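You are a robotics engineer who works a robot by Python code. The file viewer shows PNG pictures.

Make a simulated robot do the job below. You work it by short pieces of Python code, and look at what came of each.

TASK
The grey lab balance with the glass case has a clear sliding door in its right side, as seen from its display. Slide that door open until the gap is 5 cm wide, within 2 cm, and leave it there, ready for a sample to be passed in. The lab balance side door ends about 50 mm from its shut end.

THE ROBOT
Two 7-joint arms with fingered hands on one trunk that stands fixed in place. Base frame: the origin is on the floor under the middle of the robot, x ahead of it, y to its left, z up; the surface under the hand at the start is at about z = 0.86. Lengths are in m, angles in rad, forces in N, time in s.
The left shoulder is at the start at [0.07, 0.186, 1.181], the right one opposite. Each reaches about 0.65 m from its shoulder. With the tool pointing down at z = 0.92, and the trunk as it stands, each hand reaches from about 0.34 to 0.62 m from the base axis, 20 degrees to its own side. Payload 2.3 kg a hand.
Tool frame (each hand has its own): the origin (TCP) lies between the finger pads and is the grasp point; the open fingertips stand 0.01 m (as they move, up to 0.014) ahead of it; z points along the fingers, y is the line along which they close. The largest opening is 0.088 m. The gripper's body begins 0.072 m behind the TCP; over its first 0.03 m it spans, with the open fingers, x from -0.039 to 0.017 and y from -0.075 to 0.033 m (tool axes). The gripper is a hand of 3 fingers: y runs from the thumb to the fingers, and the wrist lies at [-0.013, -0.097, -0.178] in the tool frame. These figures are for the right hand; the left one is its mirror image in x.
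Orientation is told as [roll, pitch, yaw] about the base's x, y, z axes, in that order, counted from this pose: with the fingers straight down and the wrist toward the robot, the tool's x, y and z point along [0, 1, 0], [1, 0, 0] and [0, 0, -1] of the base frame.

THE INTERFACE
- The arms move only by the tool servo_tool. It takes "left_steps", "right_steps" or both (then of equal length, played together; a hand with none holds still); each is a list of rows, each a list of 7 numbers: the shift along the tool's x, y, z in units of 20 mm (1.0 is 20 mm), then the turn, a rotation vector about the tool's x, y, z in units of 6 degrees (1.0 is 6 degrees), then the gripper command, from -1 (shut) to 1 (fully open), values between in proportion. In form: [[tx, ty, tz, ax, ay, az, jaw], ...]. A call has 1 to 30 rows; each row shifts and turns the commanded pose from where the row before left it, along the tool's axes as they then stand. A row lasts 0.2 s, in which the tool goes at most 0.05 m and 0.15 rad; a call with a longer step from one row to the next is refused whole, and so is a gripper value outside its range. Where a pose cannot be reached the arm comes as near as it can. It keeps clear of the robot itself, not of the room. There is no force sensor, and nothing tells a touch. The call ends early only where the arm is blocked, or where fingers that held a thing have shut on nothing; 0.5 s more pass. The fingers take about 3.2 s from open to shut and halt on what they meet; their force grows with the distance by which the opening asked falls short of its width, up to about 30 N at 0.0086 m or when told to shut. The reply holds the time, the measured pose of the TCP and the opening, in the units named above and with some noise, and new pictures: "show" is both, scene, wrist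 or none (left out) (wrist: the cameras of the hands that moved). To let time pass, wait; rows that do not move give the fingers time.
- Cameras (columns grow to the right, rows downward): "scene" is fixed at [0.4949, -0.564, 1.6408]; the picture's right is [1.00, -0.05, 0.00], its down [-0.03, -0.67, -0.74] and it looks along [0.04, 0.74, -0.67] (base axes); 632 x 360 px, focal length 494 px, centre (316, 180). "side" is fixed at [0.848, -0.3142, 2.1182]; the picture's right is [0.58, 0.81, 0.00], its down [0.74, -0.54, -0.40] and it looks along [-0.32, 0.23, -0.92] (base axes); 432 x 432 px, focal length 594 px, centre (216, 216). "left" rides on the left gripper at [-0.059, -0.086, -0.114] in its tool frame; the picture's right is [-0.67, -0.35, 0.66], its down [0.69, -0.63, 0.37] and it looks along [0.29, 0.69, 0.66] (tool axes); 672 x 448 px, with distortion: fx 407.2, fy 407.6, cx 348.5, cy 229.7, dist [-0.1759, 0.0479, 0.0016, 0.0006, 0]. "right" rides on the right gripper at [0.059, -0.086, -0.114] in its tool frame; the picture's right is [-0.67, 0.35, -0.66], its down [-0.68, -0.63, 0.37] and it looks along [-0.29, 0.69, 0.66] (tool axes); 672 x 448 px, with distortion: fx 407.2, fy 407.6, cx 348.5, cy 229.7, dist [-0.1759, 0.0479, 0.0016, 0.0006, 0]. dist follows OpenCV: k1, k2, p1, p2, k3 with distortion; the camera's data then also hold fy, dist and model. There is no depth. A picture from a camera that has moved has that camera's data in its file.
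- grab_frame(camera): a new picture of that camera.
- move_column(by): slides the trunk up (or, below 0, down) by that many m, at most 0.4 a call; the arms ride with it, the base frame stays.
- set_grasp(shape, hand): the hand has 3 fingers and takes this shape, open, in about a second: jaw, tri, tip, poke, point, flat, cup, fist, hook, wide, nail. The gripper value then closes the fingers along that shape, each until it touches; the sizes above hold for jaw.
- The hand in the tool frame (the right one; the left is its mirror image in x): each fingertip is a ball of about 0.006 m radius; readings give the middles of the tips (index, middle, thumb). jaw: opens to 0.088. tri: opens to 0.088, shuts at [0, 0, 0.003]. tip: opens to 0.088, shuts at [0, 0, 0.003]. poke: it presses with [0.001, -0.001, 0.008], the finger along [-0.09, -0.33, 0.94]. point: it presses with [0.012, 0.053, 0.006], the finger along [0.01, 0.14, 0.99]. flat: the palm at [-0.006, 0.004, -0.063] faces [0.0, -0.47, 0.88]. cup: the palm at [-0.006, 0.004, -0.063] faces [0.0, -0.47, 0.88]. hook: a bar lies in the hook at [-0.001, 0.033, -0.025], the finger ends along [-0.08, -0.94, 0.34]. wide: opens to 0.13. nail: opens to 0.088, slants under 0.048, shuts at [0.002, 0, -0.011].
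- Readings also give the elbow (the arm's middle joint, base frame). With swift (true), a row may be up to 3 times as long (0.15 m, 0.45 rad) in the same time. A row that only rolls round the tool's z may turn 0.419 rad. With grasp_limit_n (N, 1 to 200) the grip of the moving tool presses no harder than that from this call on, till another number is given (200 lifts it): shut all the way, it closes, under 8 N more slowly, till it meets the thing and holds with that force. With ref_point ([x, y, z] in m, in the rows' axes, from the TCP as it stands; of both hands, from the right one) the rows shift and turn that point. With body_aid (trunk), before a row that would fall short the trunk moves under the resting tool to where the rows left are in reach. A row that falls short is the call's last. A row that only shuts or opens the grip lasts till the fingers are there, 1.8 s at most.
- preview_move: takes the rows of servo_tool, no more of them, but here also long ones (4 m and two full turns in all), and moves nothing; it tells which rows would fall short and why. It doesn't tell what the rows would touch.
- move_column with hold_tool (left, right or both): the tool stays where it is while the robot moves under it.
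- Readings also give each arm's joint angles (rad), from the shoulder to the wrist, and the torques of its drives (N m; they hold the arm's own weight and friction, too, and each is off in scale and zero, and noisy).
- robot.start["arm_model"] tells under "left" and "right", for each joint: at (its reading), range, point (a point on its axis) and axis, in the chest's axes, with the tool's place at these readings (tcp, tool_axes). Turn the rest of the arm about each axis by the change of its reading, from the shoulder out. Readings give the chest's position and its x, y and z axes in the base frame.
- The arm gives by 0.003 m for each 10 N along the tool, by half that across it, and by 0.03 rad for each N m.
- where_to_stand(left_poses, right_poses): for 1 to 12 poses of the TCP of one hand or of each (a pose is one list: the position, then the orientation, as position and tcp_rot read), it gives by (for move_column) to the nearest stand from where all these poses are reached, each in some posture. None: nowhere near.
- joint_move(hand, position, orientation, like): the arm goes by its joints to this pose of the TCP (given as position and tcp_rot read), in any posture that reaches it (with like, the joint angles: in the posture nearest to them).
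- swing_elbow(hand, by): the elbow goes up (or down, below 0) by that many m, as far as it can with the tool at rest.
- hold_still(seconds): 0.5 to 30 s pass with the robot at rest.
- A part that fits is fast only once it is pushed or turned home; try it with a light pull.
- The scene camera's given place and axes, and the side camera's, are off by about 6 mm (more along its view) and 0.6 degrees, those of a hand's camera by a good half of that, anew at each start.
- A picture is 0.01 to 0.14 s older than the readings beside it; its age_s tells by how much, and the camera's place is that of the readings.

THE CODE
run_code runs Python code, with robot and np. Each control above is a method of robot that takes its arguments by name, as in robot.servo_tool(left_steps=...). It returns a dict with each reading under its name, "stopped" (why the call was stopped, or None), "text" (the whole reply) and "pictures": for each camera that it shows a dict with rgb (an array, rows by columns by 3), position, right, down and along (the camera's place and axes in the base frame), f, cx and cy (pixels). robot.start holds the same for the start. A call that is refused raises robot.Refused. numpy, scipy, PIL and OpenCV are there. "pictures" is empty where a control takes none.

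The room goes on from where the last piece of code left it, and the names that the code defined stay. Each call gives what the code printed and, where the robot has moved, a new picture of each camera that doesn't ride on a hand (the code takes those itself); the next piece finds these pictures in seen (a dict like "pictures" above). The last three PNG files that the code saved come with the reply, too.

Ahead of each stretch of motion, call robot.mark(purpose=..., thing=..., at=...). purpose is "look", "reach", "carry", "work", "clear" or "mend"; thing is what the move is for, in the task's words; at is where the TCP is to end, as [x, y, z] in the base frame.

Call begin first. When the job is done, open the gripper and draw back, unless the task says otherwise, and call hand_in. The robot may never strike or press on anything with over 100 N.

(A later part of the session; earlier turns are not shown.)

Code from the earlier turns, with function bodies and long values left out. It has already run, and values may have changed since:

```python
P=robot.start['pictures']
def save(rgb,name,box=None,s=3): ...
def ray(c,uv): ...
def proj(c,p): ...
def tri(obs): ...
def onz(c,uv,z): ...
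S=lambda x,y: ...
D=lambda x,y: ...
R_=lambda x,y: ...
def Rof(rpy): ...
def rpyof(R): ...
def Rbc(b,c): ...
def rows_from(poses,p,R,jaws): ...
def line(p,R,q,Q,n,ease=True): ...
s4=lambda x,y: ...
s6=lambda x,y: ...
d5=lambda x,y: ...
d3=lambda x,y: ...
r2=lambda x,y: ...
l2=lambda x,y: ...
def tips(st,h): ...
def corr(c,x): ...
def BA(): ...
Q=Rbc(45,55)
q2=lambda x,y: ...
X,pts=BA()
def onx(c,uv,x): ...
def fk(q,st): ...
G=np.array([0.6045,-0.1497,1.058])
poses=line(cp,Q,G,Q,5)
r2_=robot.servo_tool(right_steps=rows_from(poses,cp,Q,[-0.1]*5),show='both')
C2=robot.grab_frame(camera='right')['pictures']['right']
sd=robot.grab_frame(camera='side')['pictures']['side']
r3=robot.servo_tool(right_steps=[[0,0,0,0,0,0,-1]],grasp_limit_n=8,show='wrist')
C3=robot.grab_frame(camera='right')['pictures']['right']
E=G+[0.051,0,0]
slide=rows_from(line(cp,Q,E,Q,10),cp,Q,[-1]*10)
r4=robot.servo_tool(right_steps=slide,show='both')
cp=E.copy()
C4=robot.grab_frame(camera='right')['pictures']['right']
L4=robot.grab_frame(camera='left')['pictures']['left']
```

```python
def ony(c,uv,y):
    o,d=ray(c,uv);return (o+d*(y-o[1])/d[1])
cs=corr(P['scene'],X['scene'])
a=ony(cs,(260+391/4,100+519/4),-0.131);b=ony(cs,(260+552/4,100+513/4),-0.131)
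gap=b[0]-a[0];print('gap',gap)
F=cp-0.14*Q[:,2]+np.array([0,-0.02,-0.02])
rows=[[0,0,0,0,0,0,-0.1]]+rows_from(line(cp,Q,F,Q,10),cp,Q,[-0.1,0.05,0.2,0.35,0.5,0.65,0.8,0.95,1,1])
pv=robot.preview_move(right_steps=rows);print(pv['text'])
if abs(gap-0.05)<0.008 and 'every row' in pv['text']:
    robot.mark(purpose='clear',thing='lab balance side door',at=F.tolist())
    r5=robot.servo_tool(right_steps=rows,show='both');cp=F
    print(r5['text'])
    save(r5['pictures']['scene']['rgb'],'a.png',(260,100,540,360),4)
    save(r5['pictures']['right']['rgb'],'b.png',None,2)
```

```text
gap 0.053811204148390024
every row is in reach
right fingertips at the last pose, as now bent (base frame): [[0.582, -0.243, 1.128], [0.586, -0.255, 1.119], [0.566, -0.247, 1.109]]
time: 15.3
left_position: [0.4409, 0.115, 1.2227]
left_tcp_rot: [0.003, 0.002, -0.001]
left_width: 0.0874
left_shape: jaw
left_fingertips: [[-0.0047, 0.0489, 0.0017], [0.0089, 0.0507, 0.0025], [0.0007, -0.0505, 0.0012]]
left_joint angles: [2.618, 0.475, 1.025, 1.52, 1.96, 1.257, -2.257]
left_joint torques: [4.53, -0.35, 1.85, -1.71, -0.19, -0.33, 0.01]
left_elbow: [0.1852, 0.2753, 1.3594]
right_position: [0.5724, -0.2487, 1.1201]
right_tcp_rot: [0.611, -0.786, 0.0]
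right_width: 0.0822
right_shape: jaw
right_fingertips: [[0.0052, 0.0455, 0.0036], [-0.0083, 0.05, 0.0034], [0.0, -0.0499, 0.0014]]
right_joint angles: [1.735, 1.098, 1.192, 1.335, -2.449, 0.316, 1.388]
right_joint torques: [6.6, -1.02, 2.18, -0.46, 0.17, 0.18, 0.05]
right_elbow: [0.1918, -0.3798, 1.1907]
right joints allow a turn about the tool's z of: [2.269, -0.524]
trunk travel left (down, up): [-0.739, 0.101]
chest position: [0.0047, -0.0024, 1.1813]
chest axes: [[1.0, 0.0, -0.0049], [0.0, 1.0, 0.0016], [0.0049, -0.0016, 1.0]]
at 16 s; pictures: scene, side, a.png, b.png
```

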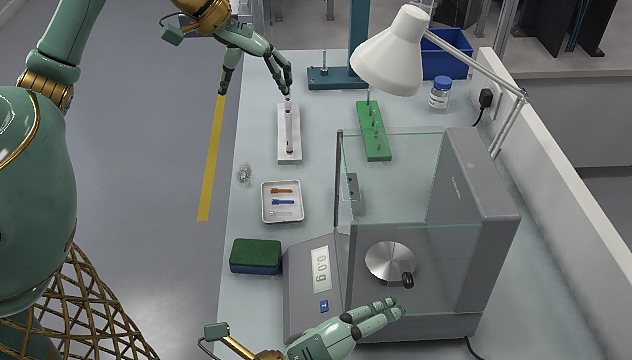

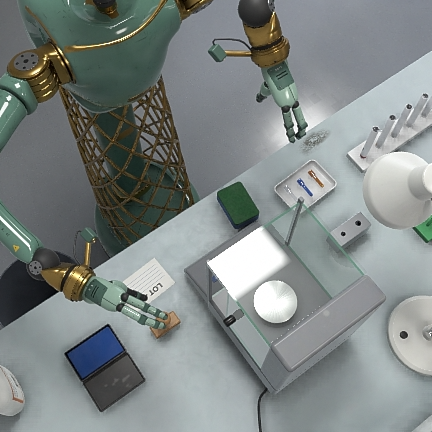

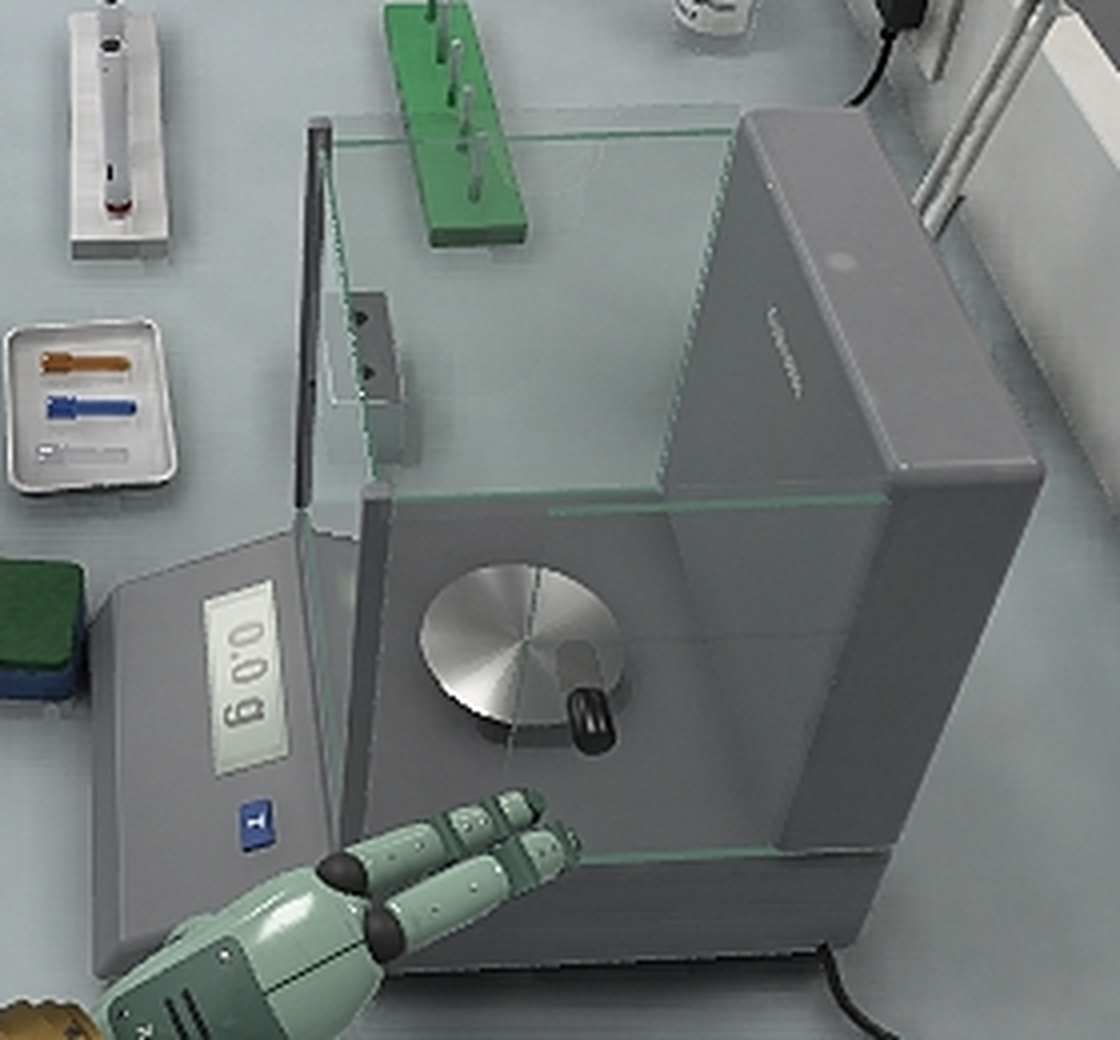

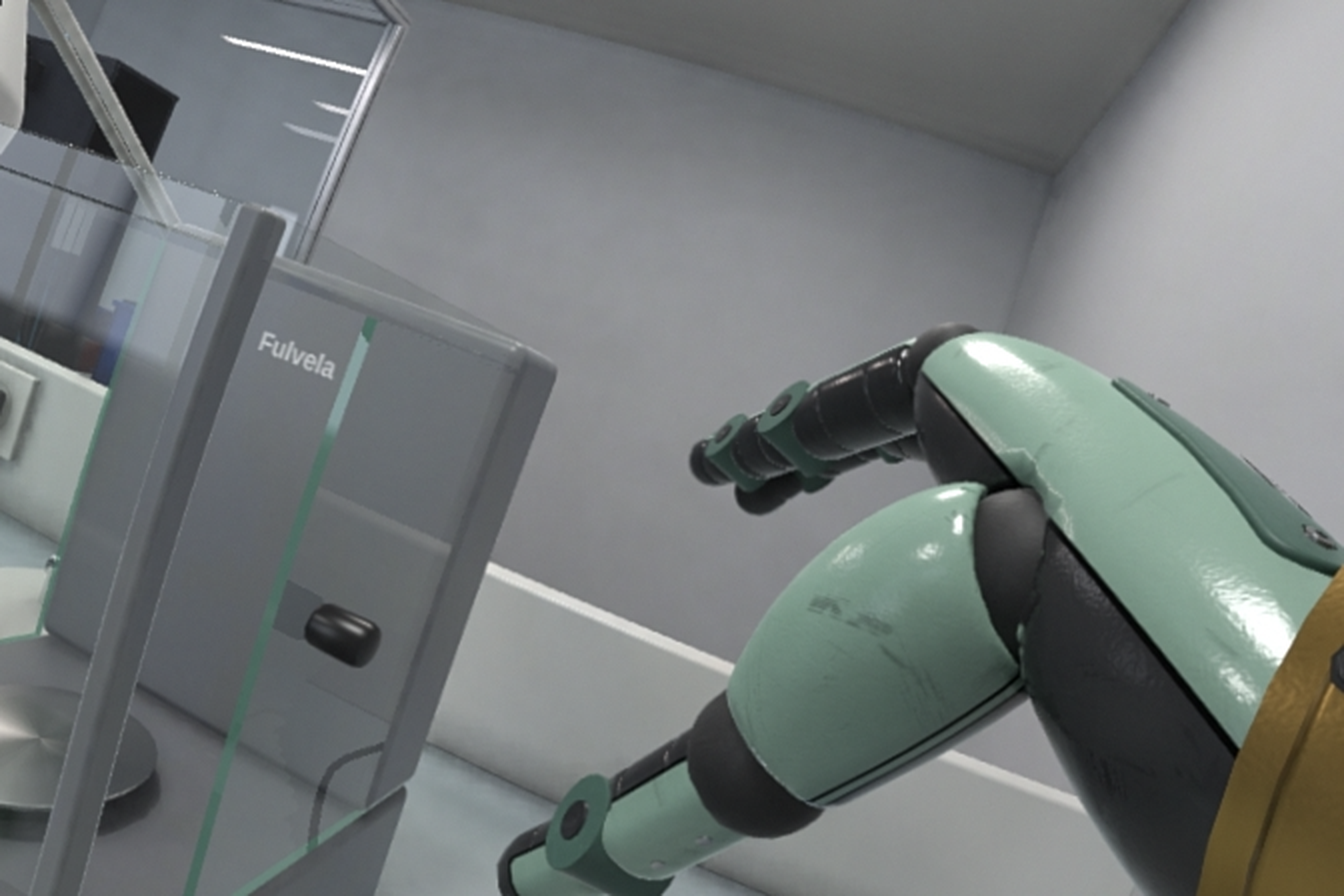

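```python
k0=ony(cs,(260+448/4,100+727/4),-0.144);k1=ony(cs,(260+591/4,100+720/4),-0.144)
print('knob travel',(k1-k0).round(4))
print('gap',(ony(cs,(260+549/4,100+513/4),-0.131)-a).round(4))
```

```text
knob travel [ 0.052   0.     -0.0004]
gap [ 0.0528 -0.     -0.0008]
at 16 s; pictures: none, as the robot has not moved
```

Request:
hand_in()

```text
Handed in.
```

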